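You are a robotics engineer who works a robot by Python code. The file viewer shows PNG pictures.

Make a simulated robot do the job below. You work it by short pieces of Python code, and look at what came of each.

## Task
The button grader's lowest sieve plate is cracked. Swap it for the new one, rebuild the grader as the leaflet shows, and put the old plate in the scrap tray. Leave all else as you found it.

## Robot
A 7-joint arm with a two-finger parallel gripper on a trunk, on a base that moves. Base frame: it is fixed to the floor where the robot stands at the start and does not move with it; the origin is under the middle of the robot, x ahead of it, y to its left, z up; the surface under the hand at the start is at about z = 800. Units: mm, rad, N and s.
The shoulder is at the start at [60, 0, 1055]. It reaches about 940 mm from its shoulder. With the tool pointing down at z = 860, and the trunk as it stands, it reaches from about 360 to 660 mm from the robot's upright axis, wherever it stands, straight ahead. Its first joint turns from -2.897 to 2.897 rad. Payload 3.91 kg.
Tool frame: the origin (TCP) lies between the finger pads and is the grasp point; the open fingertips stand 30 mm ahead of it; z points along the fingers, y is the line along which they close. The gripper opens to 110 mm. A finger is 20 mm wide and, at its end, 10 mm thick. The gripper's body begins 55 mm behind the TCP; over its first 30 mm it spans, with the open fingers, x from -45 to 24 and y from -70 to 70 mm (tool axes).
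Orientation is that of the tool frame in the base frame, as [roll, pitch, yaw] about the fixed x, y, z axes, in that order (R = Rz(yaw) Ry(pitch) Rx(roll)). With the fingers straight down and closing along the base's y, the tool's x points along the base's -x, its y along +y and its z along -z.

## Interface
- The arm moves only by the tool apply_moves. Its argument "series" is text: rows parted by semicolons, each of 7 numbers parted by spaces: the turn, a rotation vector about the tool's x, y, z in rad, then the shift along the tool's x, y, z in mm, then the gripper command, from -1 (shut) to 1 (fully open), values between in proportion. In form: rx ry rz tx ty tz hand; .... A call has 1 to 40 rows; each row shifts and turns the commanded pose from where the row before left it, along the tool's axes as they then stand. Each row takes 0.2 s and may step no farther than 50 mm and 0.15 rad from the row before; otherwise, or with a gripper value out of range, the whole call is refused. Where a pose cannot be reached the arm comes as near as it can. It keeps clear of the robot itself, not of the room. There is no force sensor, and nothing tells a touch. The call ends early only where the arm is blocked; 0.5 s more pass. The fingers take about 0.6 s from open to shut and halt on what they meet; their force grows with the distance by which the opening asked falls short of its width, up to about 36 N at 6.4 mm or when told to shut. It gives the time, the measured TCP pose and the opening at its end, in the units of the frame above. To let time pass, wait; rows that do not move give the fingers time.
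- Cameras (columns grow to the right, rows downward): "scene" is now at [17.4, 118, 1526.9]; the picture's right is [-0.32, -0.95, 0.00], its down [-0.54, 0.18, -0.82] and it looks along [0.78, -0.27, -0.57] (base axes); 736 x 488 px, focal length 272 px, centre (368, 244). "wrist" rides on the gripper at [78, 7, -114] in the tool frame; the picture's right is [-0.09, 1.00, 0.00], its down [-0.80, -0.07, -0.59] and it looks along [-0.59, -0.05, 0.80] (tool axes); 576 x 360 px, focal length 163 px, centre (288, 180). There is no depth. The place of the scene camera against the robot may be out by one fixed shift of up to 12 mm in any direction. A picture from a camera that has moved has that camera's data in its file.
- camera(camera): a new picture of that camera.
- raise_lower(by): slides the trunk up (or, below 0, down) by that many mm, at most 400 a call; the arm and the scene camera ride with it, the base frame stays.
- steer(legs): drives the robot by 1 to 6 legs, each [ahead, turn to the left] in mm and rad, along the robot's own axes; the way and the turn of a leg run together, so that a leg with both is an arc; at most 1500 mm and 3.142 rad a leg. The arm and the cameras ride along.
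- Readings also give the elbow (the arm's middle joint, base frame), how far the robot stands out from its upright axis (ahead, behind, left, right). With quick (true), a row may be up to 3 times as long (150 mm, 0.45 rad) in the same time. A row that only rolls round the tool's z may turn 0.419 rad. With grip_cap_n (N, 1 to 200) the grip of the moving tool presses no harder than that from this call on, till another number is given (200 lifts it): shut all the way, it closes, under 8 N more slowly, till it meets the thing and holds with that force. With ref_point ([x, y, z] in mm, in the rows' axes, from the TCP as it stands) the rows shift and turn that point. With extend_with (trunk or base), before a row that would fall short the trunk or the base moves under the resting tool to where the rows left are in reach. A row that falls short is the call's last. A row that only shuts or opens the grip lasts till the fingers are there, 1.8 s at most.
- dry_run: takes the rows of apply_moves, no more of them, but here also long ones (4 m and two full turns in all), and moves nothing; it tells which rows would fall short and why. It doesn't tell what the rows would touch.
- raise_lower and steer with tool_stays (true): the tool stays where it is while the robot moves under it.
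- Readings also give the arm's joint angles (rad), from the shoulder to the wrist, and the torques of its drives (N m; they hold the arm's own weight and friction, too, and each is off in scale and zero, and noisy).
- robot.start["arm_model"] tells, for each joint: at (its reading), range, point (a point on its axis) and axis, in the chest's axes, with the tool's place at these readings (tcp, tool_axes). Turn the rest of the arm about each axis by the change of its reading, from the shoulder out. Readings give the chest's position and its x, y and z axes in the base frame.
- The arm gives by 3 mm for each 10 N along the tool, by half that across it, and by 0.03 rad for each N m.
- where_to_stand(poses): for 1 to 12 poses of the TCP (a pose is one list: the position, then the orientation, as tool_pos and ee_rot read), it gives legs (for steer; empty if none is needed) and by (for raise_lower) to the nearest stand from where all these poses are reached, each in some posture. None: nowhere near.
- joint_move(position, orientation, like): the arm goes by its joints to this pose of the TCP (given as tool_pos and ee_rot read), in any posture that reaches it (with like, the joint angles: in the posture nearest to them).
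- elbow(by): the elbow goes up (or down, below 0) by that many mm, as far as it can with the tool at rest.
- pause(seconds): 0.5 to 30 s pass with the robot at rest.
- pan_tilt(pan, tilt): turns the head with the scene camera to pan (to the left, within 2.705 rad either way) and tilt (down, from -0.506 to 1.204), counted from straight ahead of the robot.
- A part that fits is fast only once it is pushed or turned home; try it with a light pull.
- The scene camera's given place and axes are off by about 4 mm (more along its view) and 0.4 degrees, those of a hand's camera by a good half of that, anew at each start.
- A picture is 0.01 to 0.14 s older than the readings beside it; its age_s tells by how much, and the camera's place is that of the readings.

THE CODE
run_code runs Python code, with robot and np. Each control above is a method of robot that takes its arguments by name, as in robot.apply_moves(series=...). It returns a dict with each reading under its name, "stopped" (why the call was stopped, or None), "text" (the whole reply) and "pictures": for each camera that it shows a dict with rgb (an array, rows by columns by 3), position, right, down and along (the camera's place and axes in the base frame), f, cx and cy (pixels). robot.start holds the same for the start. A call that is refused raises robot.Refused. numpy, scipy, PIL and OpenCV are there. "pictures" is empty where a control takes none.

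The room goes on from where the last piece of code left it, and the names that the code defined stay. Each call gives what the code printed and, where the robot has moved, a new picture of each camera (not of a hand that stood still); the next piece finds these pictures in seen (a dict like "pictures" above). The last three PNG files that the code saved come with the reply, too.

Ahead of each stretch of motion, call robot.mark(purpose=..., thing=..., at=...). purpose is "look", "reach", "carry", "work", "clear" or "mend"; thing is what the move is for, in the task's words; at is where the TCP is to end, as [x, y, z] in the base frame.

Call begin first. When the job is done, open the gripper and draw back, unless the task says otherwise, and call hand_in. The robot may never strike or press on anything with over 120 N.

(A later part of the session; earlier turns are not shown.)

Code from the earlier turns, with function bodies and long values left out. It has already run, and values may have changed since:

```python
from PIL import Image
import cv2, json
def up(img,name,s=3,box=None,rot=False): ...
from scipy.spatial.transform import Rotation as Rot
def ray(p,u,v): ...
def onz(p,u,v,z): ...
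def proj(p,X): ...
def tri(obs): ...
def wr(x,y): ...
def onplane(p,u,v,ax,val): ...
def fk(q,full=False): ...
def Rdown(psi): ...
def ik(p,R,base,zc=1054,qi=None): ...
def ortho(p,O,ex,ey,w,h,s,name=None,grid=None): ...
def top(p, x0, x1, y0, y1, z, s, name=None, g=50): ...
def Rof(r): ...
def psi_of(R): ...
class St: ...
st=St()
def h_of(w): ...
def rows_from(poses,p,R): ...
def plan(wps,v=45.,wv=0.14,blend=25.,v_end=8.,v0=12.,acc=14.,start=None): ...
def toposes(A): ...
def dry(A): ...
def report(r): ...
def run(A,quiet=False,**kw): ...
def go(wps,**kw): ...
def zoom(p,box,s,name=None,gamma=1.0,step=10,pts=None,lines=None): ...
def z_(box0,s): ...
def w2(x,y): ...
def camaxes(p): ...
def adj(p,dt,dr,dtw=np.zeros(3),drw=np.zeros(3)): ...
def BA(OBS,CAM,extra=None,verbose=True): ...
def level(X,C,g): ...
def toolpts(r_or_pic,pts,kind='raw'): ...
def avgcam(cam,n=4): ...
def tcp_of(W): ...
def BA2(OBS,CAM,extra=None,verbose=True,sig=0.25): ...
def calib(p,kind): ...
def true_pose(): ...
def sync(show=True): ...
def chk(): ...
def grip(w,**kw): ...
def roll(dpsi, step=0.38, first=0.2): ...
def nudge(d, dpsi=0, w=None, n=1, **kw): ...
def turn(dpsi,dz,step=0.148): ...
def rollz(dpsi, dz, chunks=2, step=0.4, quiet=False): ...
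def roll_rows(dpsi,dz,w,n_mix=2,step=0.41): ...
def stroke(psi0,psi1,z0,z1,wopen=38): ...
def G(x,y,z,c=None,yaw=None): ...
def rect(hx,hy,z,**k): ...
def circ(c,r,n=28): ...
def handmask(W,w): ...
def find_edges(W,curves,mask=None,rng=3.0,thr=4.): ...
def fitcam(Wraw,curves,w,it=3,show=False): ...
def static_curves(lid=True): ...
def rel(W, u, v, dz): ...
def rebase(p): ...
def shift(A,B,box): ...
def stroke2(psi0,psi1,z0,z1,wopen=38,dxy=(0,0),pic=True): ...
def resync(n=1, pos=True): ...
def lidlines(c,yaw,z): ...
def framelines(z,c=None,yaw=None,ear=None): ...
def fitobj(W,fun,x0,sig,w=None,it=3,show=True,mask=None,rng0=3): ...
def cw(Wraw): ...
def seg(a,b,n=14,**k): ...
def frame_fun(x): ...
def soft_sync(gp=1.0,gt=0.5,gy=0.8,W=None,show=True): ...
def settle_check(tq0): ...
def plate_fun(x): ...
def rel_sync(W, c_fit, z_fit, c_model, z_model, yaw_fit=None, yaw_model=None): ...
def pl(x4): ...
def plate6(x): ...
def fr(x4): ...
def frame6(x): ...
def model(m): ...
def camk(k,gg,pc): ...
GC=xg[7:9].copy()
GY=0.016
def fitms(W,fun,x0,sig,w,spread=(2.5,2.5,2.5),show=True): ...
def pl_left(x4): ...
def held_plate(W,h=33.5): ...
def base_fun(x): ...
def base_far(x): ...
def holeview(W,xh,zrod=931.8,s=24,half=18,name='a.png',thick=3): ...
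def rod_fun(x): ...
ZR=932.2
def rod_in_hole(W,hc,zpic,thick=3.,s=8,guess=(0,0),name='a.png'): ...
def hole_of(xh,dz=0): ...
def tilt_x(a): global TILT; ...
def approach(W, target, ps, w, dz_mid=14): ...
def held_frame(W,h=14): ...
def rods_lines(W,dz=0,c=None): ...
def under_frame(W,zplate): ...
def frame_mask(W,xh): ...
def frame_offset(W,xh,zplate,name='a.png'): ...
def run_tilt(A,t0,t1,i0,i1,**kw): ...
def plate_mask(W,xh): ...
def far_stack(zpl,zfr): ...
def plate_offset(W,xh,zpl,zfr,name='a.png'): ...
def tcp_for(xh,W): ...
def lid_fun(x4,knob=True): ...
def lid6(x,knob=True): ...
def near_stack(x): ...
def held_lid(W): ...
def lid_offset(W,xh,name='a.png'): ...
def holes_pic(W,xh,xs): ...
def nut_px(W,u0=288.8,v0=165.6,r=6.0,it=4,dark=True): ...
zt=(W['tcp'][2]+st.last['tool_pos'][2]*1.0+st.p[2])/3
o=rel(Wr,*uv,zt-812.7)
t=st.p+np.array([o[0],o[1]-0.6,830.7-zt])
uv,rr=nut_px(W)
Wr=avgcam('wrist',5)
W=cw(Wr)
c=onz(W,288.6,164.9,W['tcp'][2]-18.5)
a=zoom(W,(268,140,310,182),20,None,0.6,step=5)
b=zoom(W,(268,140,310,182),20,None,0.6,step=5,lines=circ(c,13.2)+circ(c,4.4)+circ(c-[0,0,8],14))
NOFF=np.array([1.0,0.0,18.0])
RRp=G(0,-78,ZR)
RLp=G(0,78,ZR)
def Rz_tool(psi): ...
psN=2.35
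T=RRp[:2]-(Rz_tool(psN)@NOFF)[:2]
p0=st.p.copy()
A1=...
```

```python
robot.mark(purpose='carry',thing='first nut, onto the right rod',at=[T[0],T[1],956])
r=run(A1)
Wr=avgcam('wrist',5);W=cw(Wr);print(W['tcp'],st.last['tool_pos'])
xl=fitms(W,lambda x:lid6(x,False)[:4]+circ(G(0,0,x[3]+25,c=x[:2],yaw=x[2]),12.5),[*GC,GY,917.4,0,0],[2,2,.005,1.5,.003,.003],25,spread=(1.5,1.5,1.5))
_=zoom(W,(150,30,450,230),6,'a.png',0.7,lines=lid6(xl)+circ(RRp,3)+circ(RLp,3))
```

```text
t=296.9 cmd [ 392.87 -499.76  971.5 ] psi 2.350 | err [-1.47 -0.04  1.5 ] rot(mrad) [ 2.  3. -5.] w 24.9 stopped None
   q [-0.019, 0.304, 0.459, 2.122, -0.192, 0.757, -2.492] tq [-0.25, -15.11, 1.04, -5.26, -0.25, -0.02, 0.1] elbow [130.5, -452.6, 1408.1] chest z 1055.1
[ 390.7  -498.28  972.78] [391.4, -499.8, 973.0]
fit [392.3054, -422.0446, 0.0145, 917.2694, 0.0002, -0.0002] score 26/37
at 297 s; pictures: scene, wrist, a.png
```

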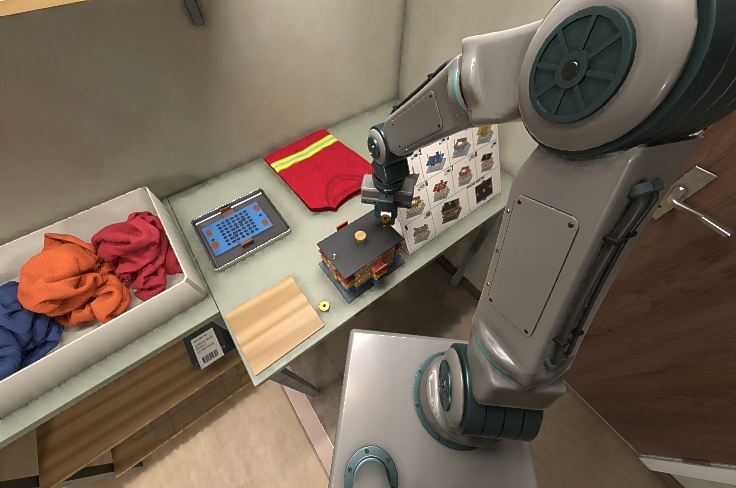

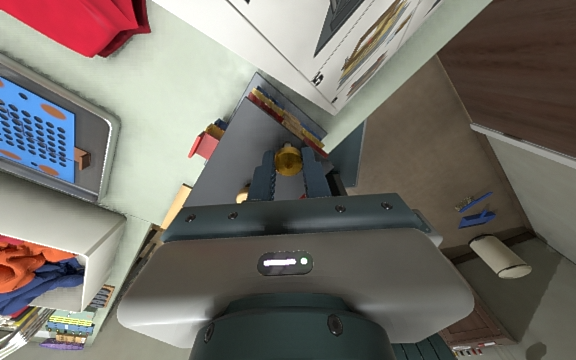

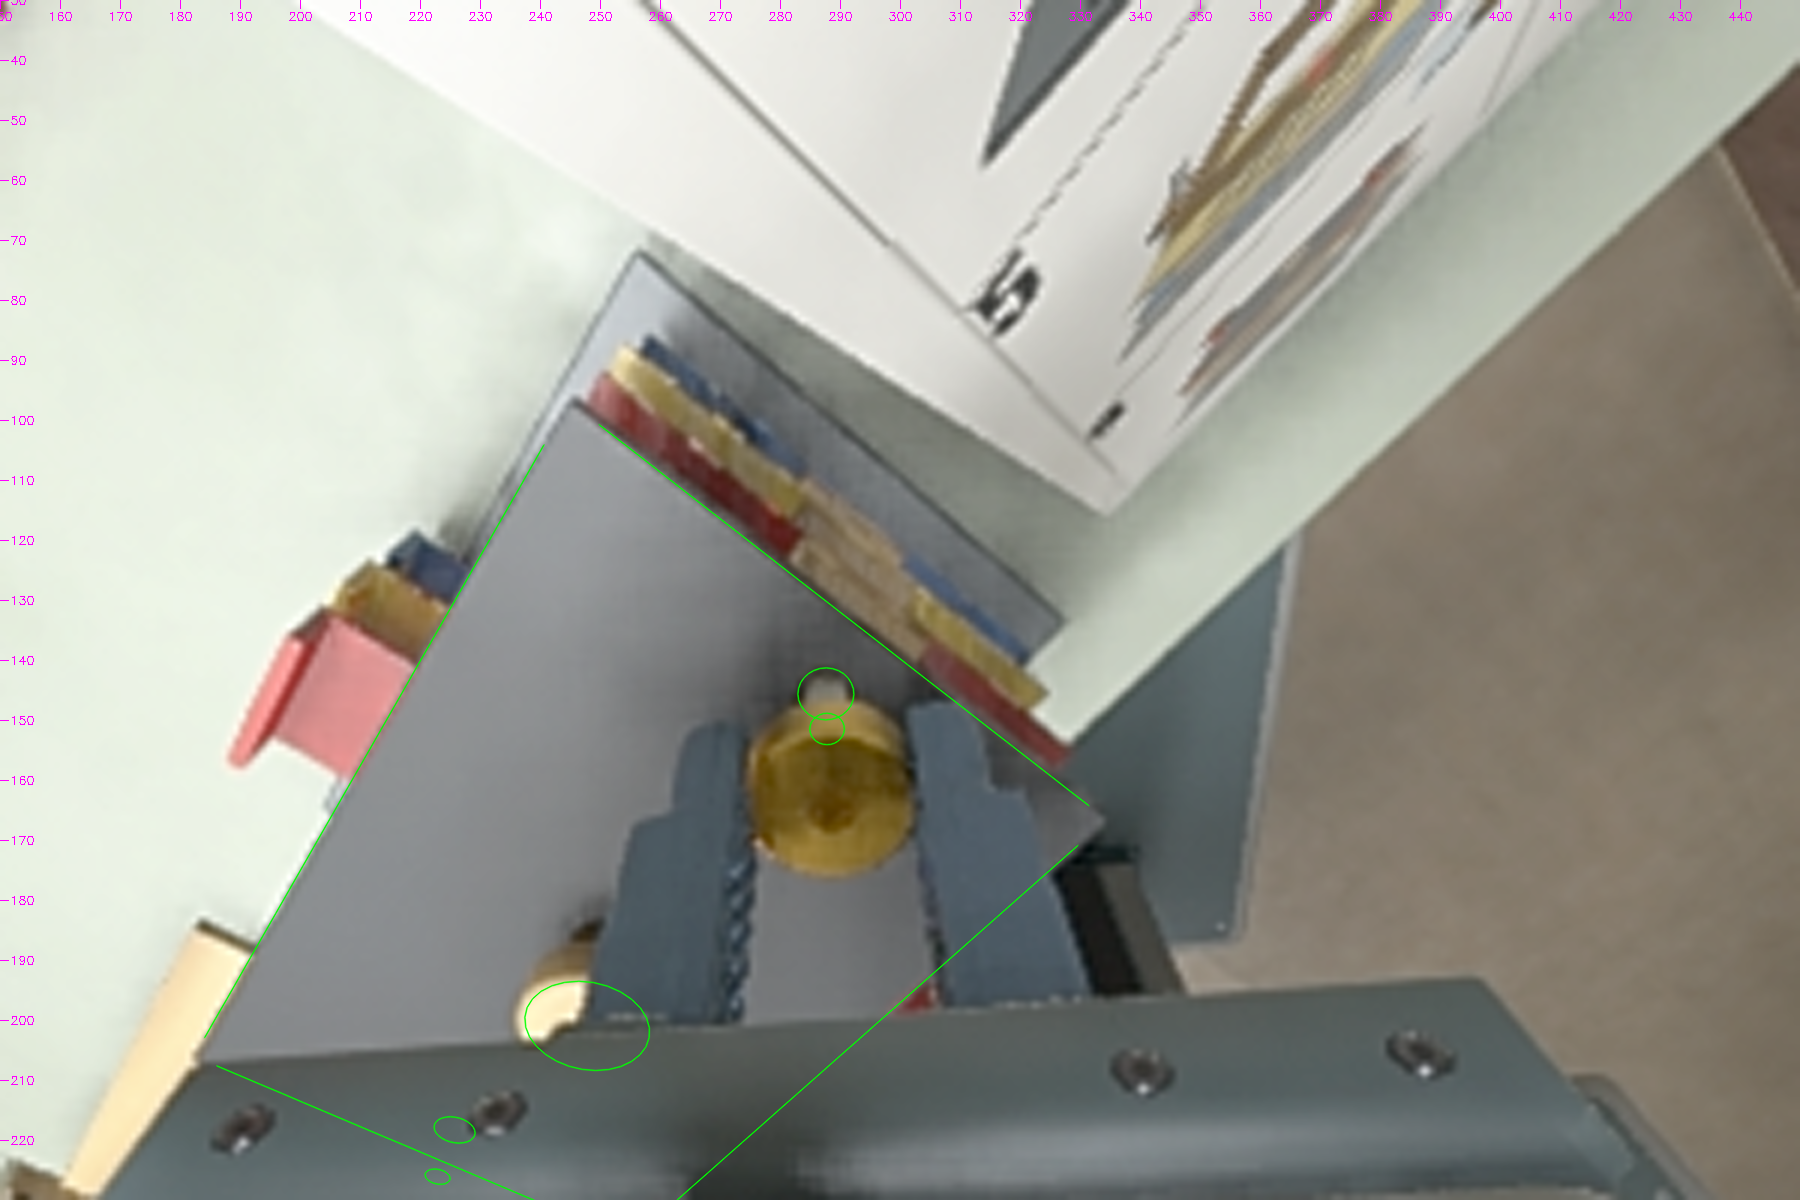

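```python
def top_stack(W,lo=(0.2,-0.3)):
    cam=W['position']
    def fun(x):
        cx,cy,yaw,dz,px,py=x;k=dict(c=(cx,cy),yaw=yaw);kp=dict(c=(cx+px,cy+py),yaw=yaw-0.001);L=[]
        Rm=np.array([[np.cos(yaw),np.sin(yaw)],[-np.sin(yaw),np.cos(yaw)]]);cl=Rm@(cam[:2]-np.array(GC[:2]))
        for s in(1,-1):
            # silhouette: the lower edge where the side face is seen, else the upper one
            z=917.4+dz-(5 if s*cl[0]>62 else 0);L.append(seg((62*s,-90,z),(62*s,90,z),60,**kp))
            z=917.4+dz-(5 if s*cl[1]>92 else 0);L.append(seg((-60,92*s,z),(60,92*s,z),44,**kp))
            if s*cl[1]>40: L.append(seg((-72,100*s,803.5+dz),(72,100*s,803.5+dz),40,**k))
            if s*cl[0]>40:
                L.append(seg((75*s,97,803.5+dz),(75*s,45,803.5+dz),16,**k));L.append(seg((75*s,-97,803.5+dz),(75*s,-45,803.5+dz),16,**k))
        return L
    return fun
def nut_mask(W,w=26):
    m=handmask(W,w);cv2.circle(m,(289,161),17,1,-1);return m
def nut_offset(W,s,noff,name='a.png',box=(215,60,350,195)):
    fn=top_stack(W);m=nut_mask(W)
    x=fitobj(W,fn,[*GC,GY,0,0.2,-0.3],[2,2,.002,1.2,.35,.35],mask=m,it=4,rng0=2.5)
    rod=G(0,78*s,ZR+x[3],c=x[:2],yaw=x[2]);top=W['tcp']+W['R']@noff;bot=top+W['R'][:,2]*15.2
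    print('rod-nut',rod[:2]-bot[:2],'gap %.1f'%(bot[2]-rod[2]),'tcp true z %.1f'%(W['tcp'][2]-x[3]),'tool lean',W['R'][:2,2])
    _=zoom(W,box,12,name,0.7,lines=fn(x)+circ([*rod[:2],917.4+x[3]],4)+circ(top,4.4))
    return rod[:2]-bot[:2],bot[2]-rod[2],x
d,gap,xs=nut_offset(W,-1,NOFF)
```

```text
fit [392.2309, -422.4588, 0.0161, 0.2197, -0.1248, 0.8211] n 149 med 0.12
rod-nut [ 2.21 -1.56] gap 7.2 tcp true z 972.6 tool lean [-0.  0.]
at 297 s; pictures: a.png
```

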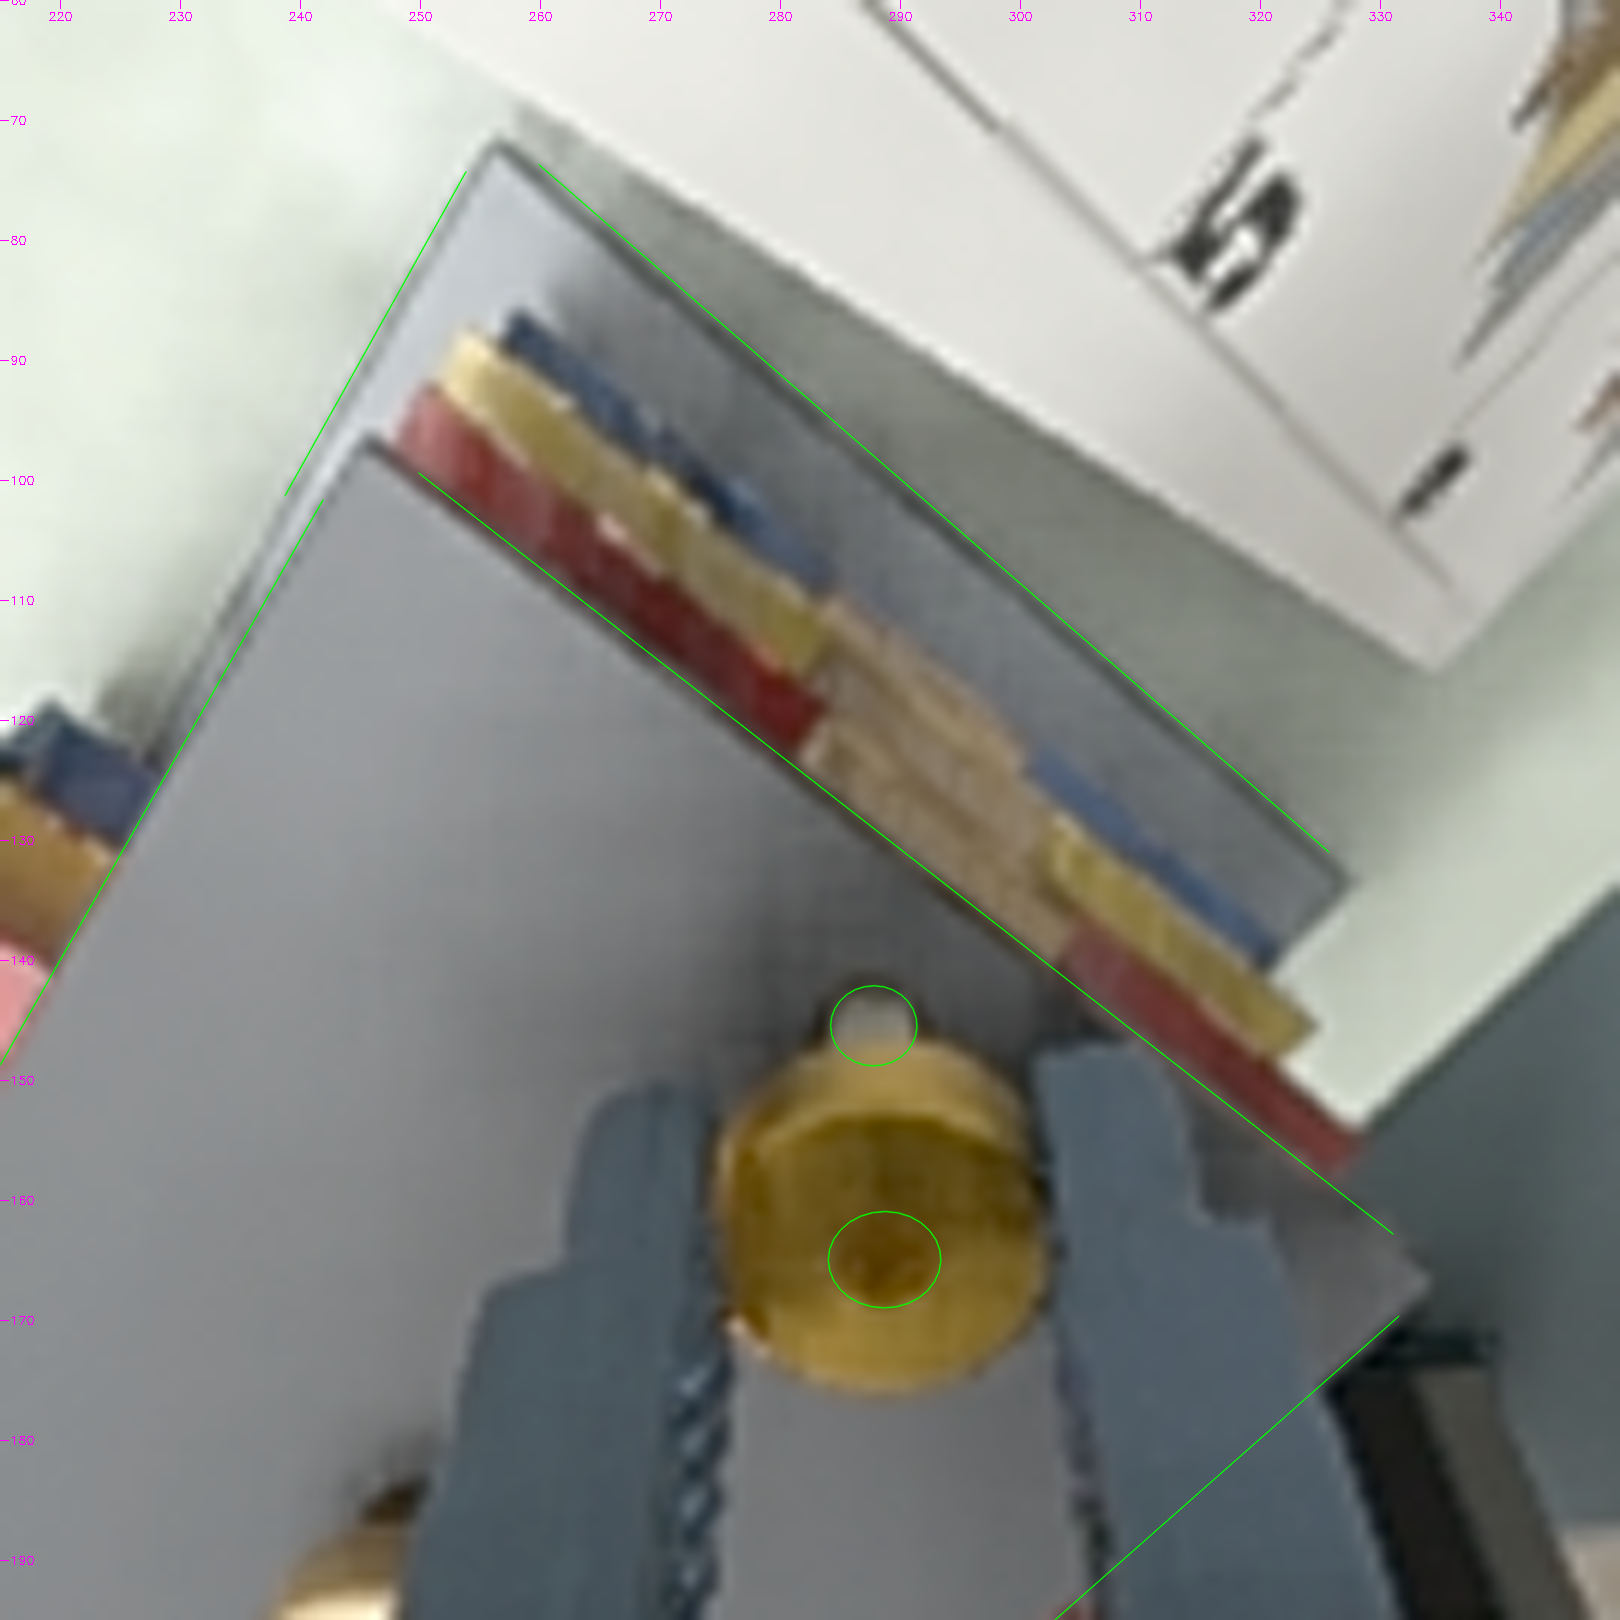

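```python
r=nudge([1.7,-1.3,-5.0],n=2)
Wr=avgcam('wrist',5);W=cw(Wr);print(W['tcp'],st.last['tool_pos'])
d,gap,xs=nut_offset(W,-1,NOFF)
```

```text
t=297.7 cmd [ 394.57 -501.06  966.5 ] psi 2.350 | err [-0.97  0.56 -0.7 ] rot(mrad) [ 1.  3. -6.] w 24.9 stopped None
   q [-0.024, 0.321, 0.454, 2.121, -0.204, 0.744, -2.48] tq [-0.36, -16.34, 1.09, -5.19, -0.14, 0.07, 0.07] elbow [132.4, -458.7, 1403.5] chest z 1055.1
[ 392.88 -498.86  967.34] [393.6, -500.5, 965.8]
fit [392.6615, -421.7665, 0.0169, 0.1771, -0.3517, 2.1112] n 136 med 0.11
rod-nut [ 0.45 -0.32] gap 1.8 tcp true z 967.2 tool lean [-0.  0.]
at 298 s; pictures: scene, wrist, a.png
```

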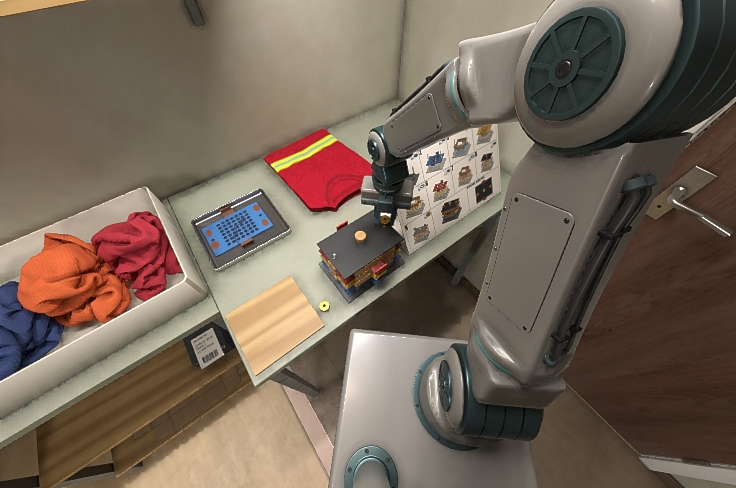

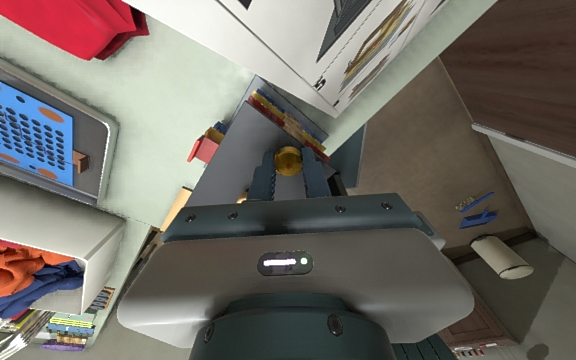

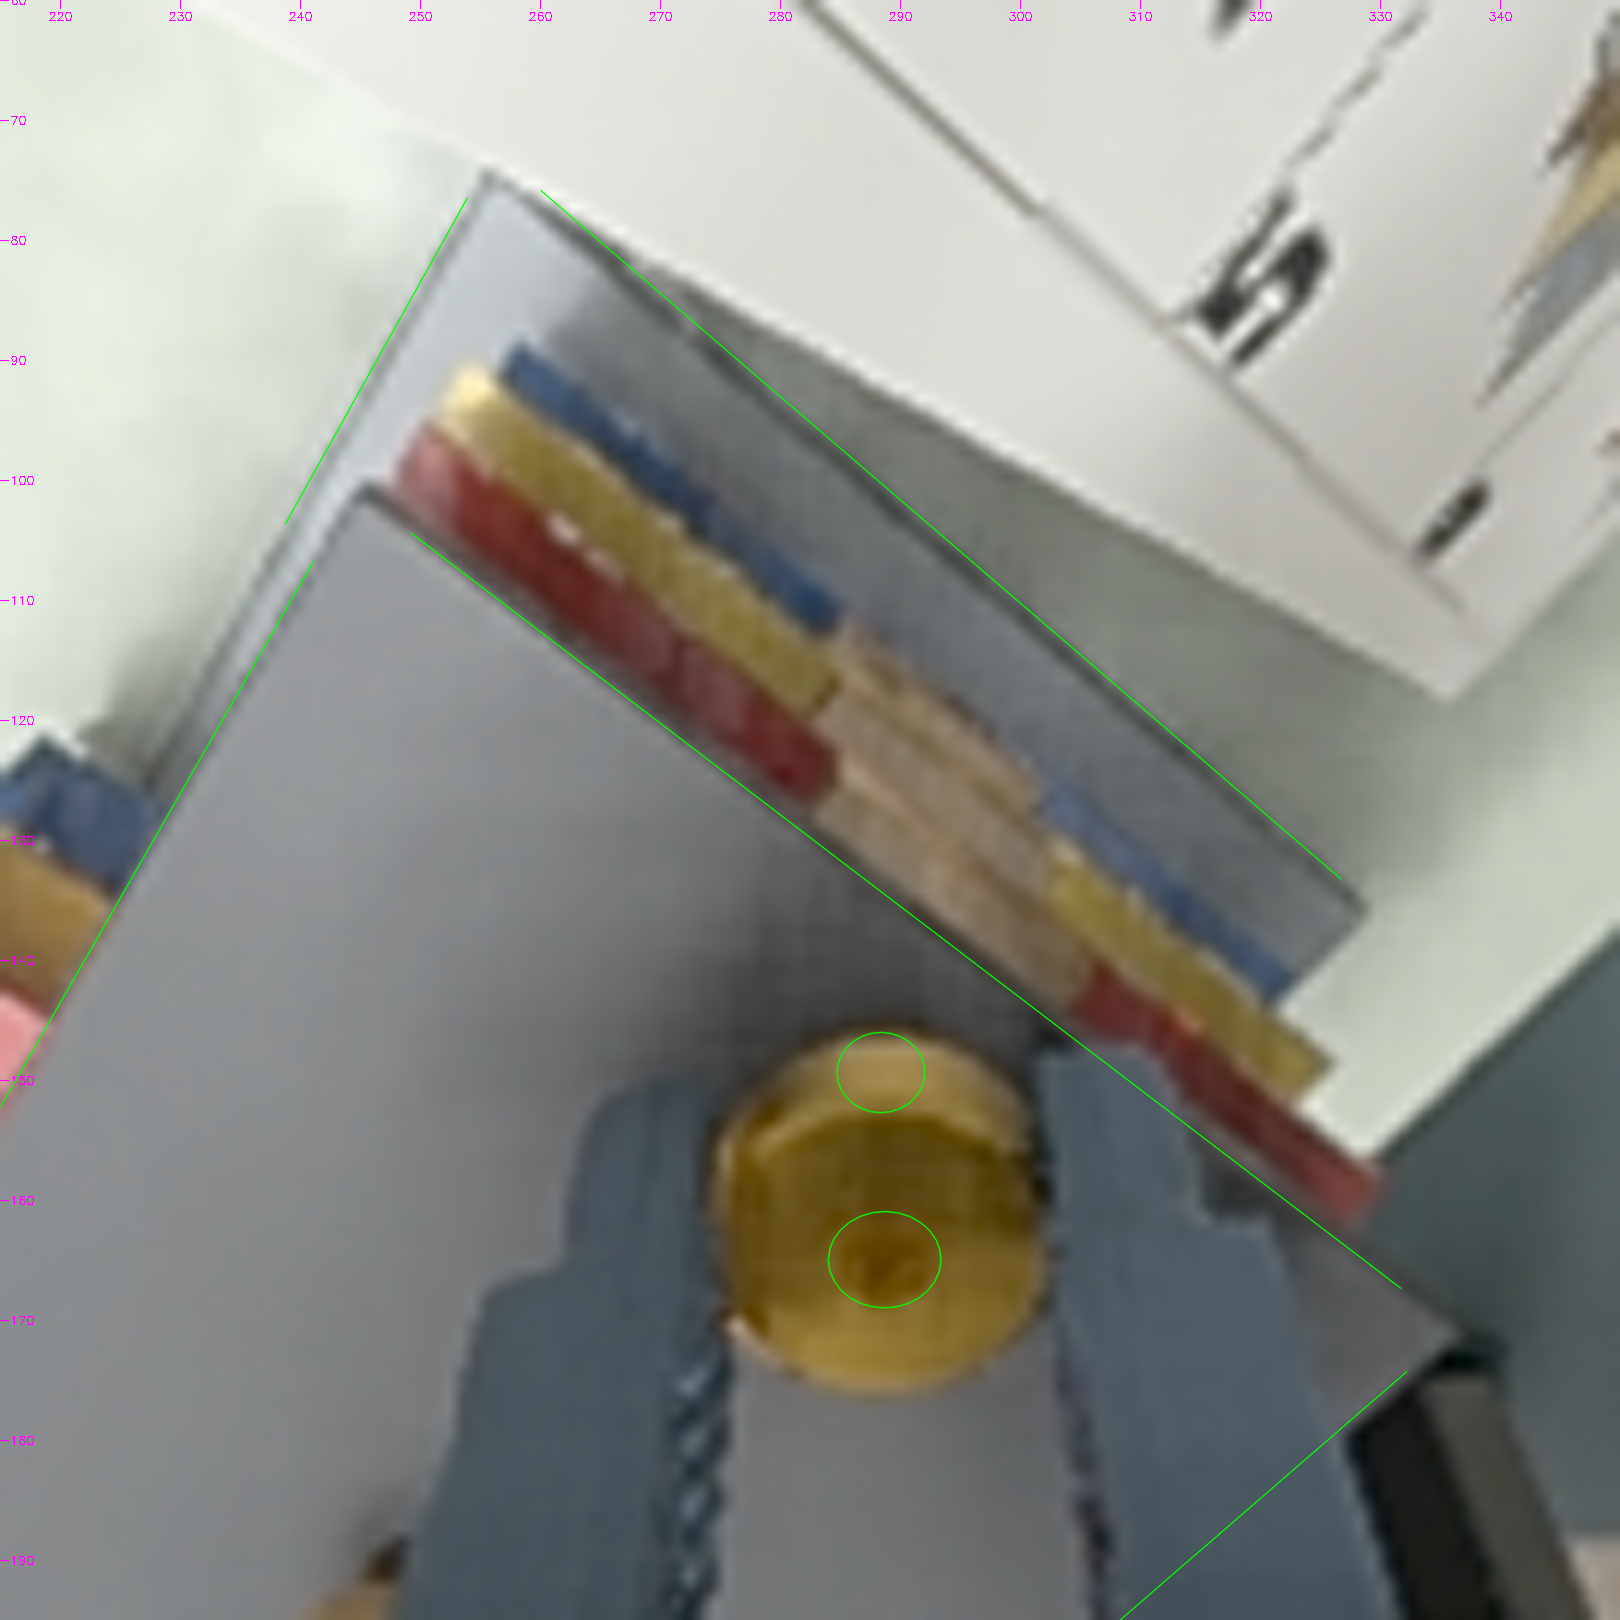

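```python
tq0=st.last['joint torques'][1]
p0=st.p.copy()
A=[np.r_[p0+[0.1,0.1,-dz],st.psi,0] for dz in (1,2.3,3.8,5.5,7.5,9.5)]
r=run(A);settle_check(tq0)
Wr=avgcam('wrist',4);W=cw(Wr);print(W['tcp'],st.last['tool_pos'])
d,gap,xs=nut_offset(W,-1,NOFF)
```

```text
t=299.2 cmd [ 394.67 -500.96  957.  ] psi 2.350 | err [-1.07 -0.04  0.3 ] rot(mrad) [-2.  3. -6.] w 24.9 stopped None
   q [-0.035, 0.34, 0.445, 2.126, -0.222, 0.721, -2.464] tq [-1.31, -13.37, 1.73, -4.95, 0.33, -0.34, 0.04] elbow [137.8, -462.8, 1403.4] chest z 1055.2
  dz 0.3 tq2 change 3.0
[ 393.57 -499.38  957.44] [393.6, -501.0, 957.3]
fit [392.7921, -422.0284, 0.0171, 0.3256, -0.2813, 0.5745] n 120 med 0.11
rod-nut [-0.07  0.07] gap -8.3 tcp true z 957.1 tool lean [-0.  0.]
at 299 s; pictures: scene, wrist, a.png
```

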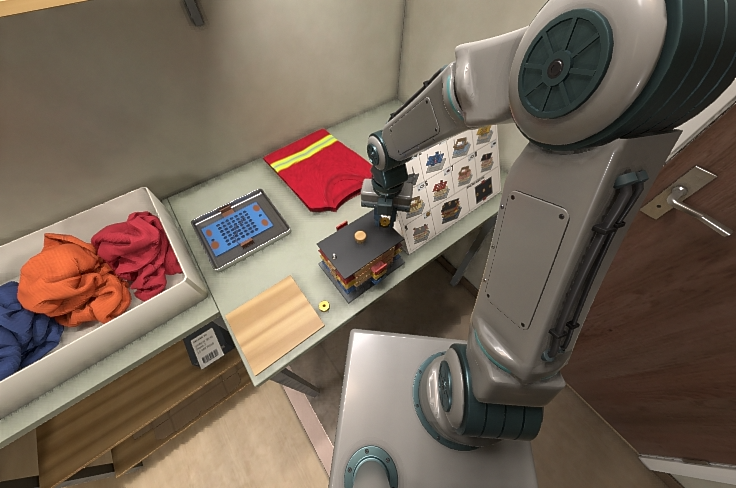

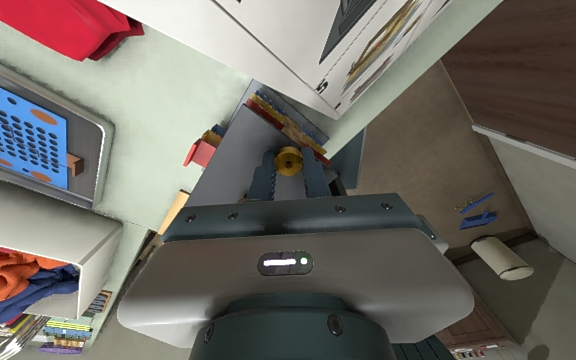

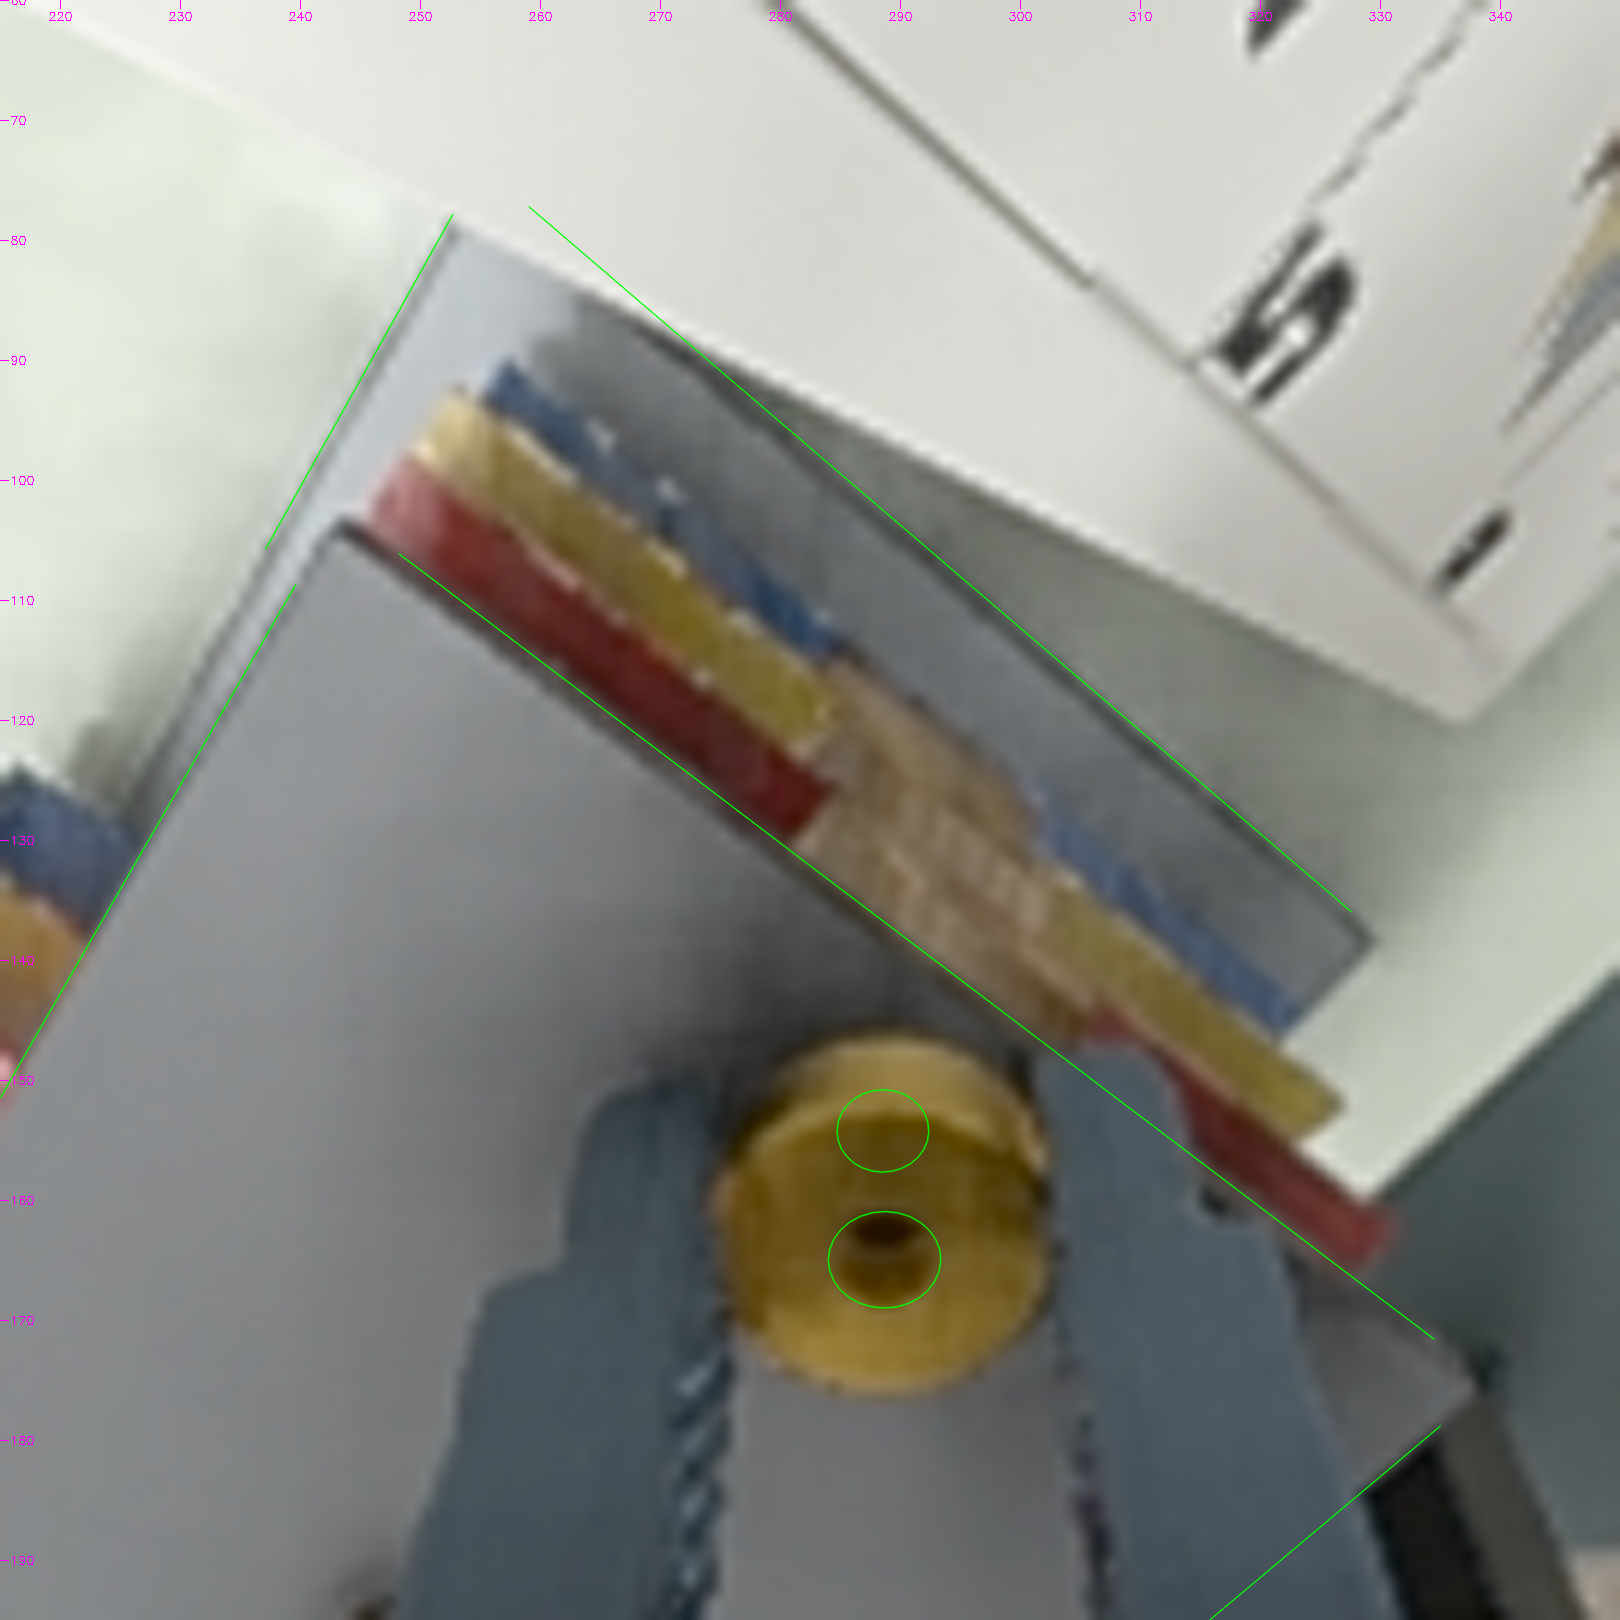

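```python
def screw(dpsi,dz,ref=(0,0,0),n_mix=3,w=None,dxy=(0,0),**kw):
    w=st.w if w is None else w
    if abs(dpsi)<=0.149*n_mix+1e-9 or n_mix==0 and abs(dpsi)<=0.149:
        n=max(1,int(np.ceil(abs(dpsi)/0.149)));rows=['0 0 %.5f 0 0 %.3f %.4f'%(-dpsi/n,-dz/n,h_of(w))]*n
    elif n_mix==0:
        n=int(np.ceil(abs(dpsi)/0.41));rows=['0 0 %.5f 0 0 0 %.4f'%(-dpsi/n,h_of(w))]*n;dz=0
    else: rows=roll_rows(dpsi,dz,w,n_mix=n_mix) if n_mix>1 else ['0 0 %.5f 0 0 %.3f %.4f'%(-np.sign(dpsi)*0.148,-dz,h_of(w))]+['0 0 %.5f 0 0 0 %.4f'%(-(dpsi-np.sign(dpsi)*0.148)/int(np.ceil((abs(dpsi)-0.148)/0.41)),h_of(w))]*int(np.ceil((abs(dpsi)-0.148)/0.41))
    ref=np.array(ref,float)
    if np.any(dxy):
        d=st.R.T@np.array([dxy[0],dxy[1],0.]);f=rows[0].split();f[3]='%.3f'%d[0];f[4]='%.3f'%d[1];rows[0]=' '.join(f)
    if np.any(ref): kw['ref_point']=ref.tolist()
    r=robot.apply_moves(series=';'.join(rows),**kw)
    c=st.p+st.R@ref-st.R[:,2]*dz+np.array([dxy[0],dxy[1],0.])
    st.R=st.R@Rot.from_euler('z',-dpsi).as_matrix();st.psi+=dpsi;st.p=c-st.R@ref;st.w=w;st.last=r
    report(r)
    if r['stopped']: print(r['text']);raise RuntimeError('stopped')
    return r
robot.mark(purpose='work',thing='first nut, screw it down',at=[RRp[0],RRp[1],950.5])
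try:
    r=screw(-5.75,-1.6,ref=(0.9,0,0))
except robot.Refused as e:
    print('refused',e)
Wr=avgcam('wrist',4);W=cw(Wr);print(W['tcp'],st.last['tool_pos'])
d,gap,xs=nut_offset(W,-1,NOFF)
```

```text
t=302.8 cmd [ 394.44 -501.37  955.4 ] psi -3.400 | err [-0.24 -0.63  0.5 ] rot(mrad) [ 1. -5.  0.] w 24.9 stopped None
   q [-1.089, 0.417, -0.796, 2.131, 0.438, 0.757, 2.663] tq [0.35, -13.16, -1.84, -4.2, -0.32, 0.04, 0.07] elbow [184.5, -334.8, 1395.0] chest z 1055.4
[ 392.69 -500.79  956.26] [394.2, -502.0, 955.9]
fit [391.7718, -422.7734, 0.0165, 0.0887, 0.1545, 0.5769] n 167 med 0.08
rod-nut [-0.6  0.2] gap -9.2 tcp true z 956.2 tool lean [0. 0.]
at 303 s; pictures: scene, wrist, a.png
```

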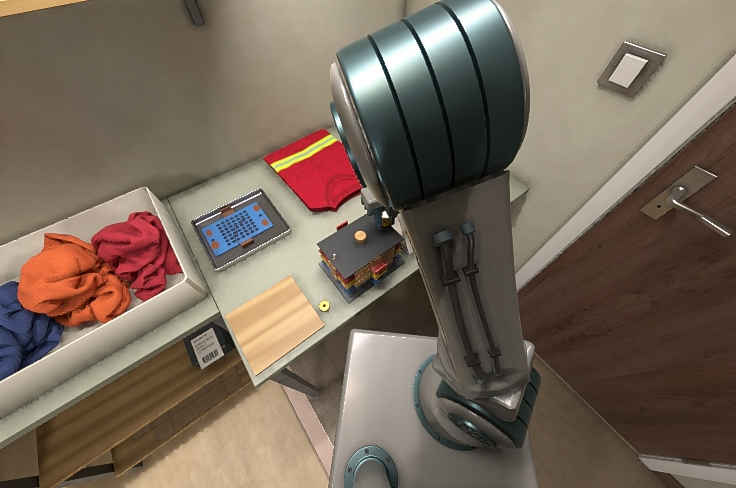

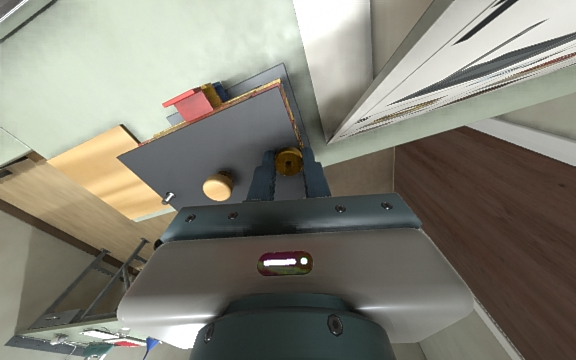

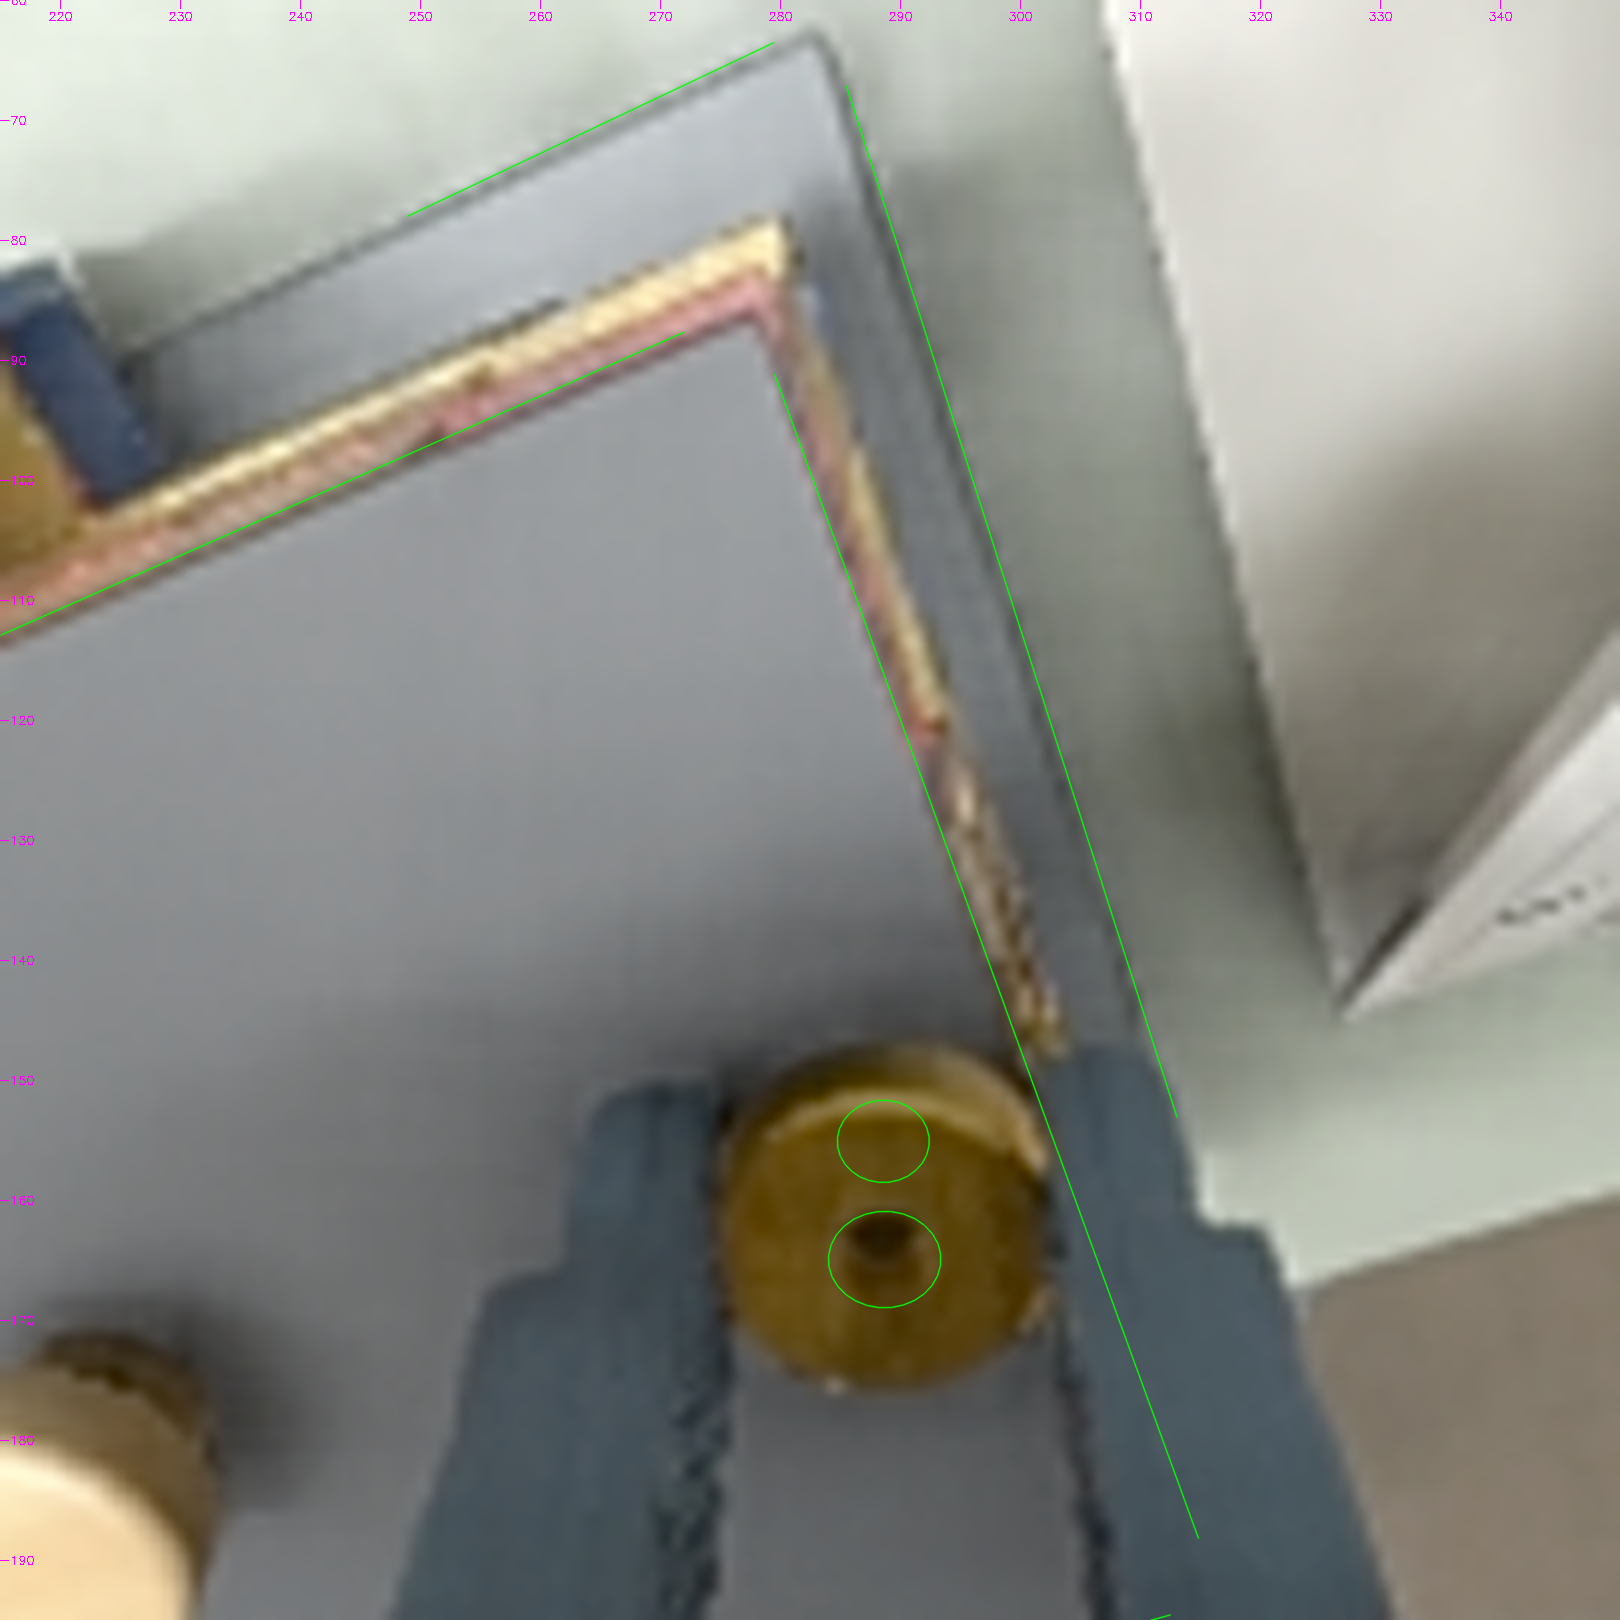

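```python
def wind(psi0,dz=0,dxy=(0,0),wopen=36):
    dpsi=psi0-st.psi
    rows=['0 0 0 0 0 0 %.4f'%h_of(wopen)]
    d=st.R.T@np.array([dxy[0],dxy[1],dz]);s=np.sign(dpsi)
    rows.append('0 0 %.5f %.3f %.3f %.3f %.4f'%(-s*0.148,*d,h_of(wopen)))
    rest=dpsi-s*0.148;n=int(np.ceil(abs(rest)/0.415))
    rows+=['0 0 %.5f 0 0 0 %.4f'%(-rest/n,h_of(wopen))]*n
    r=robot.apply_moves(series=';'.join(rows))
    st.p=st.p+np.array([dxy[0],dxy[1],dz]);st.R=st.R@Rot.from_euler('z',-dpsi).as_matrix();st.psi=psi0;st.w=wopen;st.last=r
    report(r)
    if r['stopped']: print(r['text']);raise RuntimeError('stopped')
def look_nut(s,name='a.png'):
    Wr=avgcam('wrist',4);W=cw(Wr)
    fn=top_stack(W);m=handmask(W,st.w if st.w>26 else 26);cv2.circle(m,(289,162),17,1,-1)
    x=fitobj(W,fn,[*GC,GY,0,0.1,0.3],[2,2,.002,1.2,.35,.35],mask=m,it=4,rng0=2.5,show=False)
    rod=G(0,78*s,ZR+x[3],c=x[:2],yaw=x[2]);ax=W['tcp']+W['R'][:,2]*22
    print('stack',np.round(x,3),'rod-axis',rod[:2]-ax[:2],'tcp true z %.1f'%(W['tcp'][2]-x[3]))
    return W,x,rod[:2]-ax[:2]
def nut_view(W,dz,uv,name='a.png'):
    c=onz(W,*uv,W['tcp'][2]-dz)
    a=zoom(W,(262,140,316,186),16,None,0.6,step=5);b=zoom(W,(262,140,316,186),16,None,0.6,step=5,lines=circ(c,13.0)+circ(c,4.4))
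    Image.fromarray(np.hstack([a,b])).save(name)
wind(2.35,dz=0.3,dxy=np.array([394.9,-501.2])-st.p[:2])
W,xs,o=look_nut(-1)
nut_view(W,18,(288.8,165.9))
```

```text
t=306.7 cmd [ 394.9 -501.2  955.7] psi 2.350 | err [-0.9 -0.4 -0.3] rot(mrad) [-5. -0. -1.] w 36.2 stopped None
   q [-0.01, 0.346, 0.475, 2.131, -0.244, 0.712, -2.447] tq [-0.59, -14.51, 0.98, -5.2, -0.18, 0.02, 0.03] elbow [137.9, -465.5, 1403.2] chest z 1055.1
stack [ 392.98 -422.43    0.02    0.43   -0.29    0.64] rod-axis [ 0.91 -1.21] tcp true z 955.2
at 307 s; pictures: scene, wrist, a.png
```

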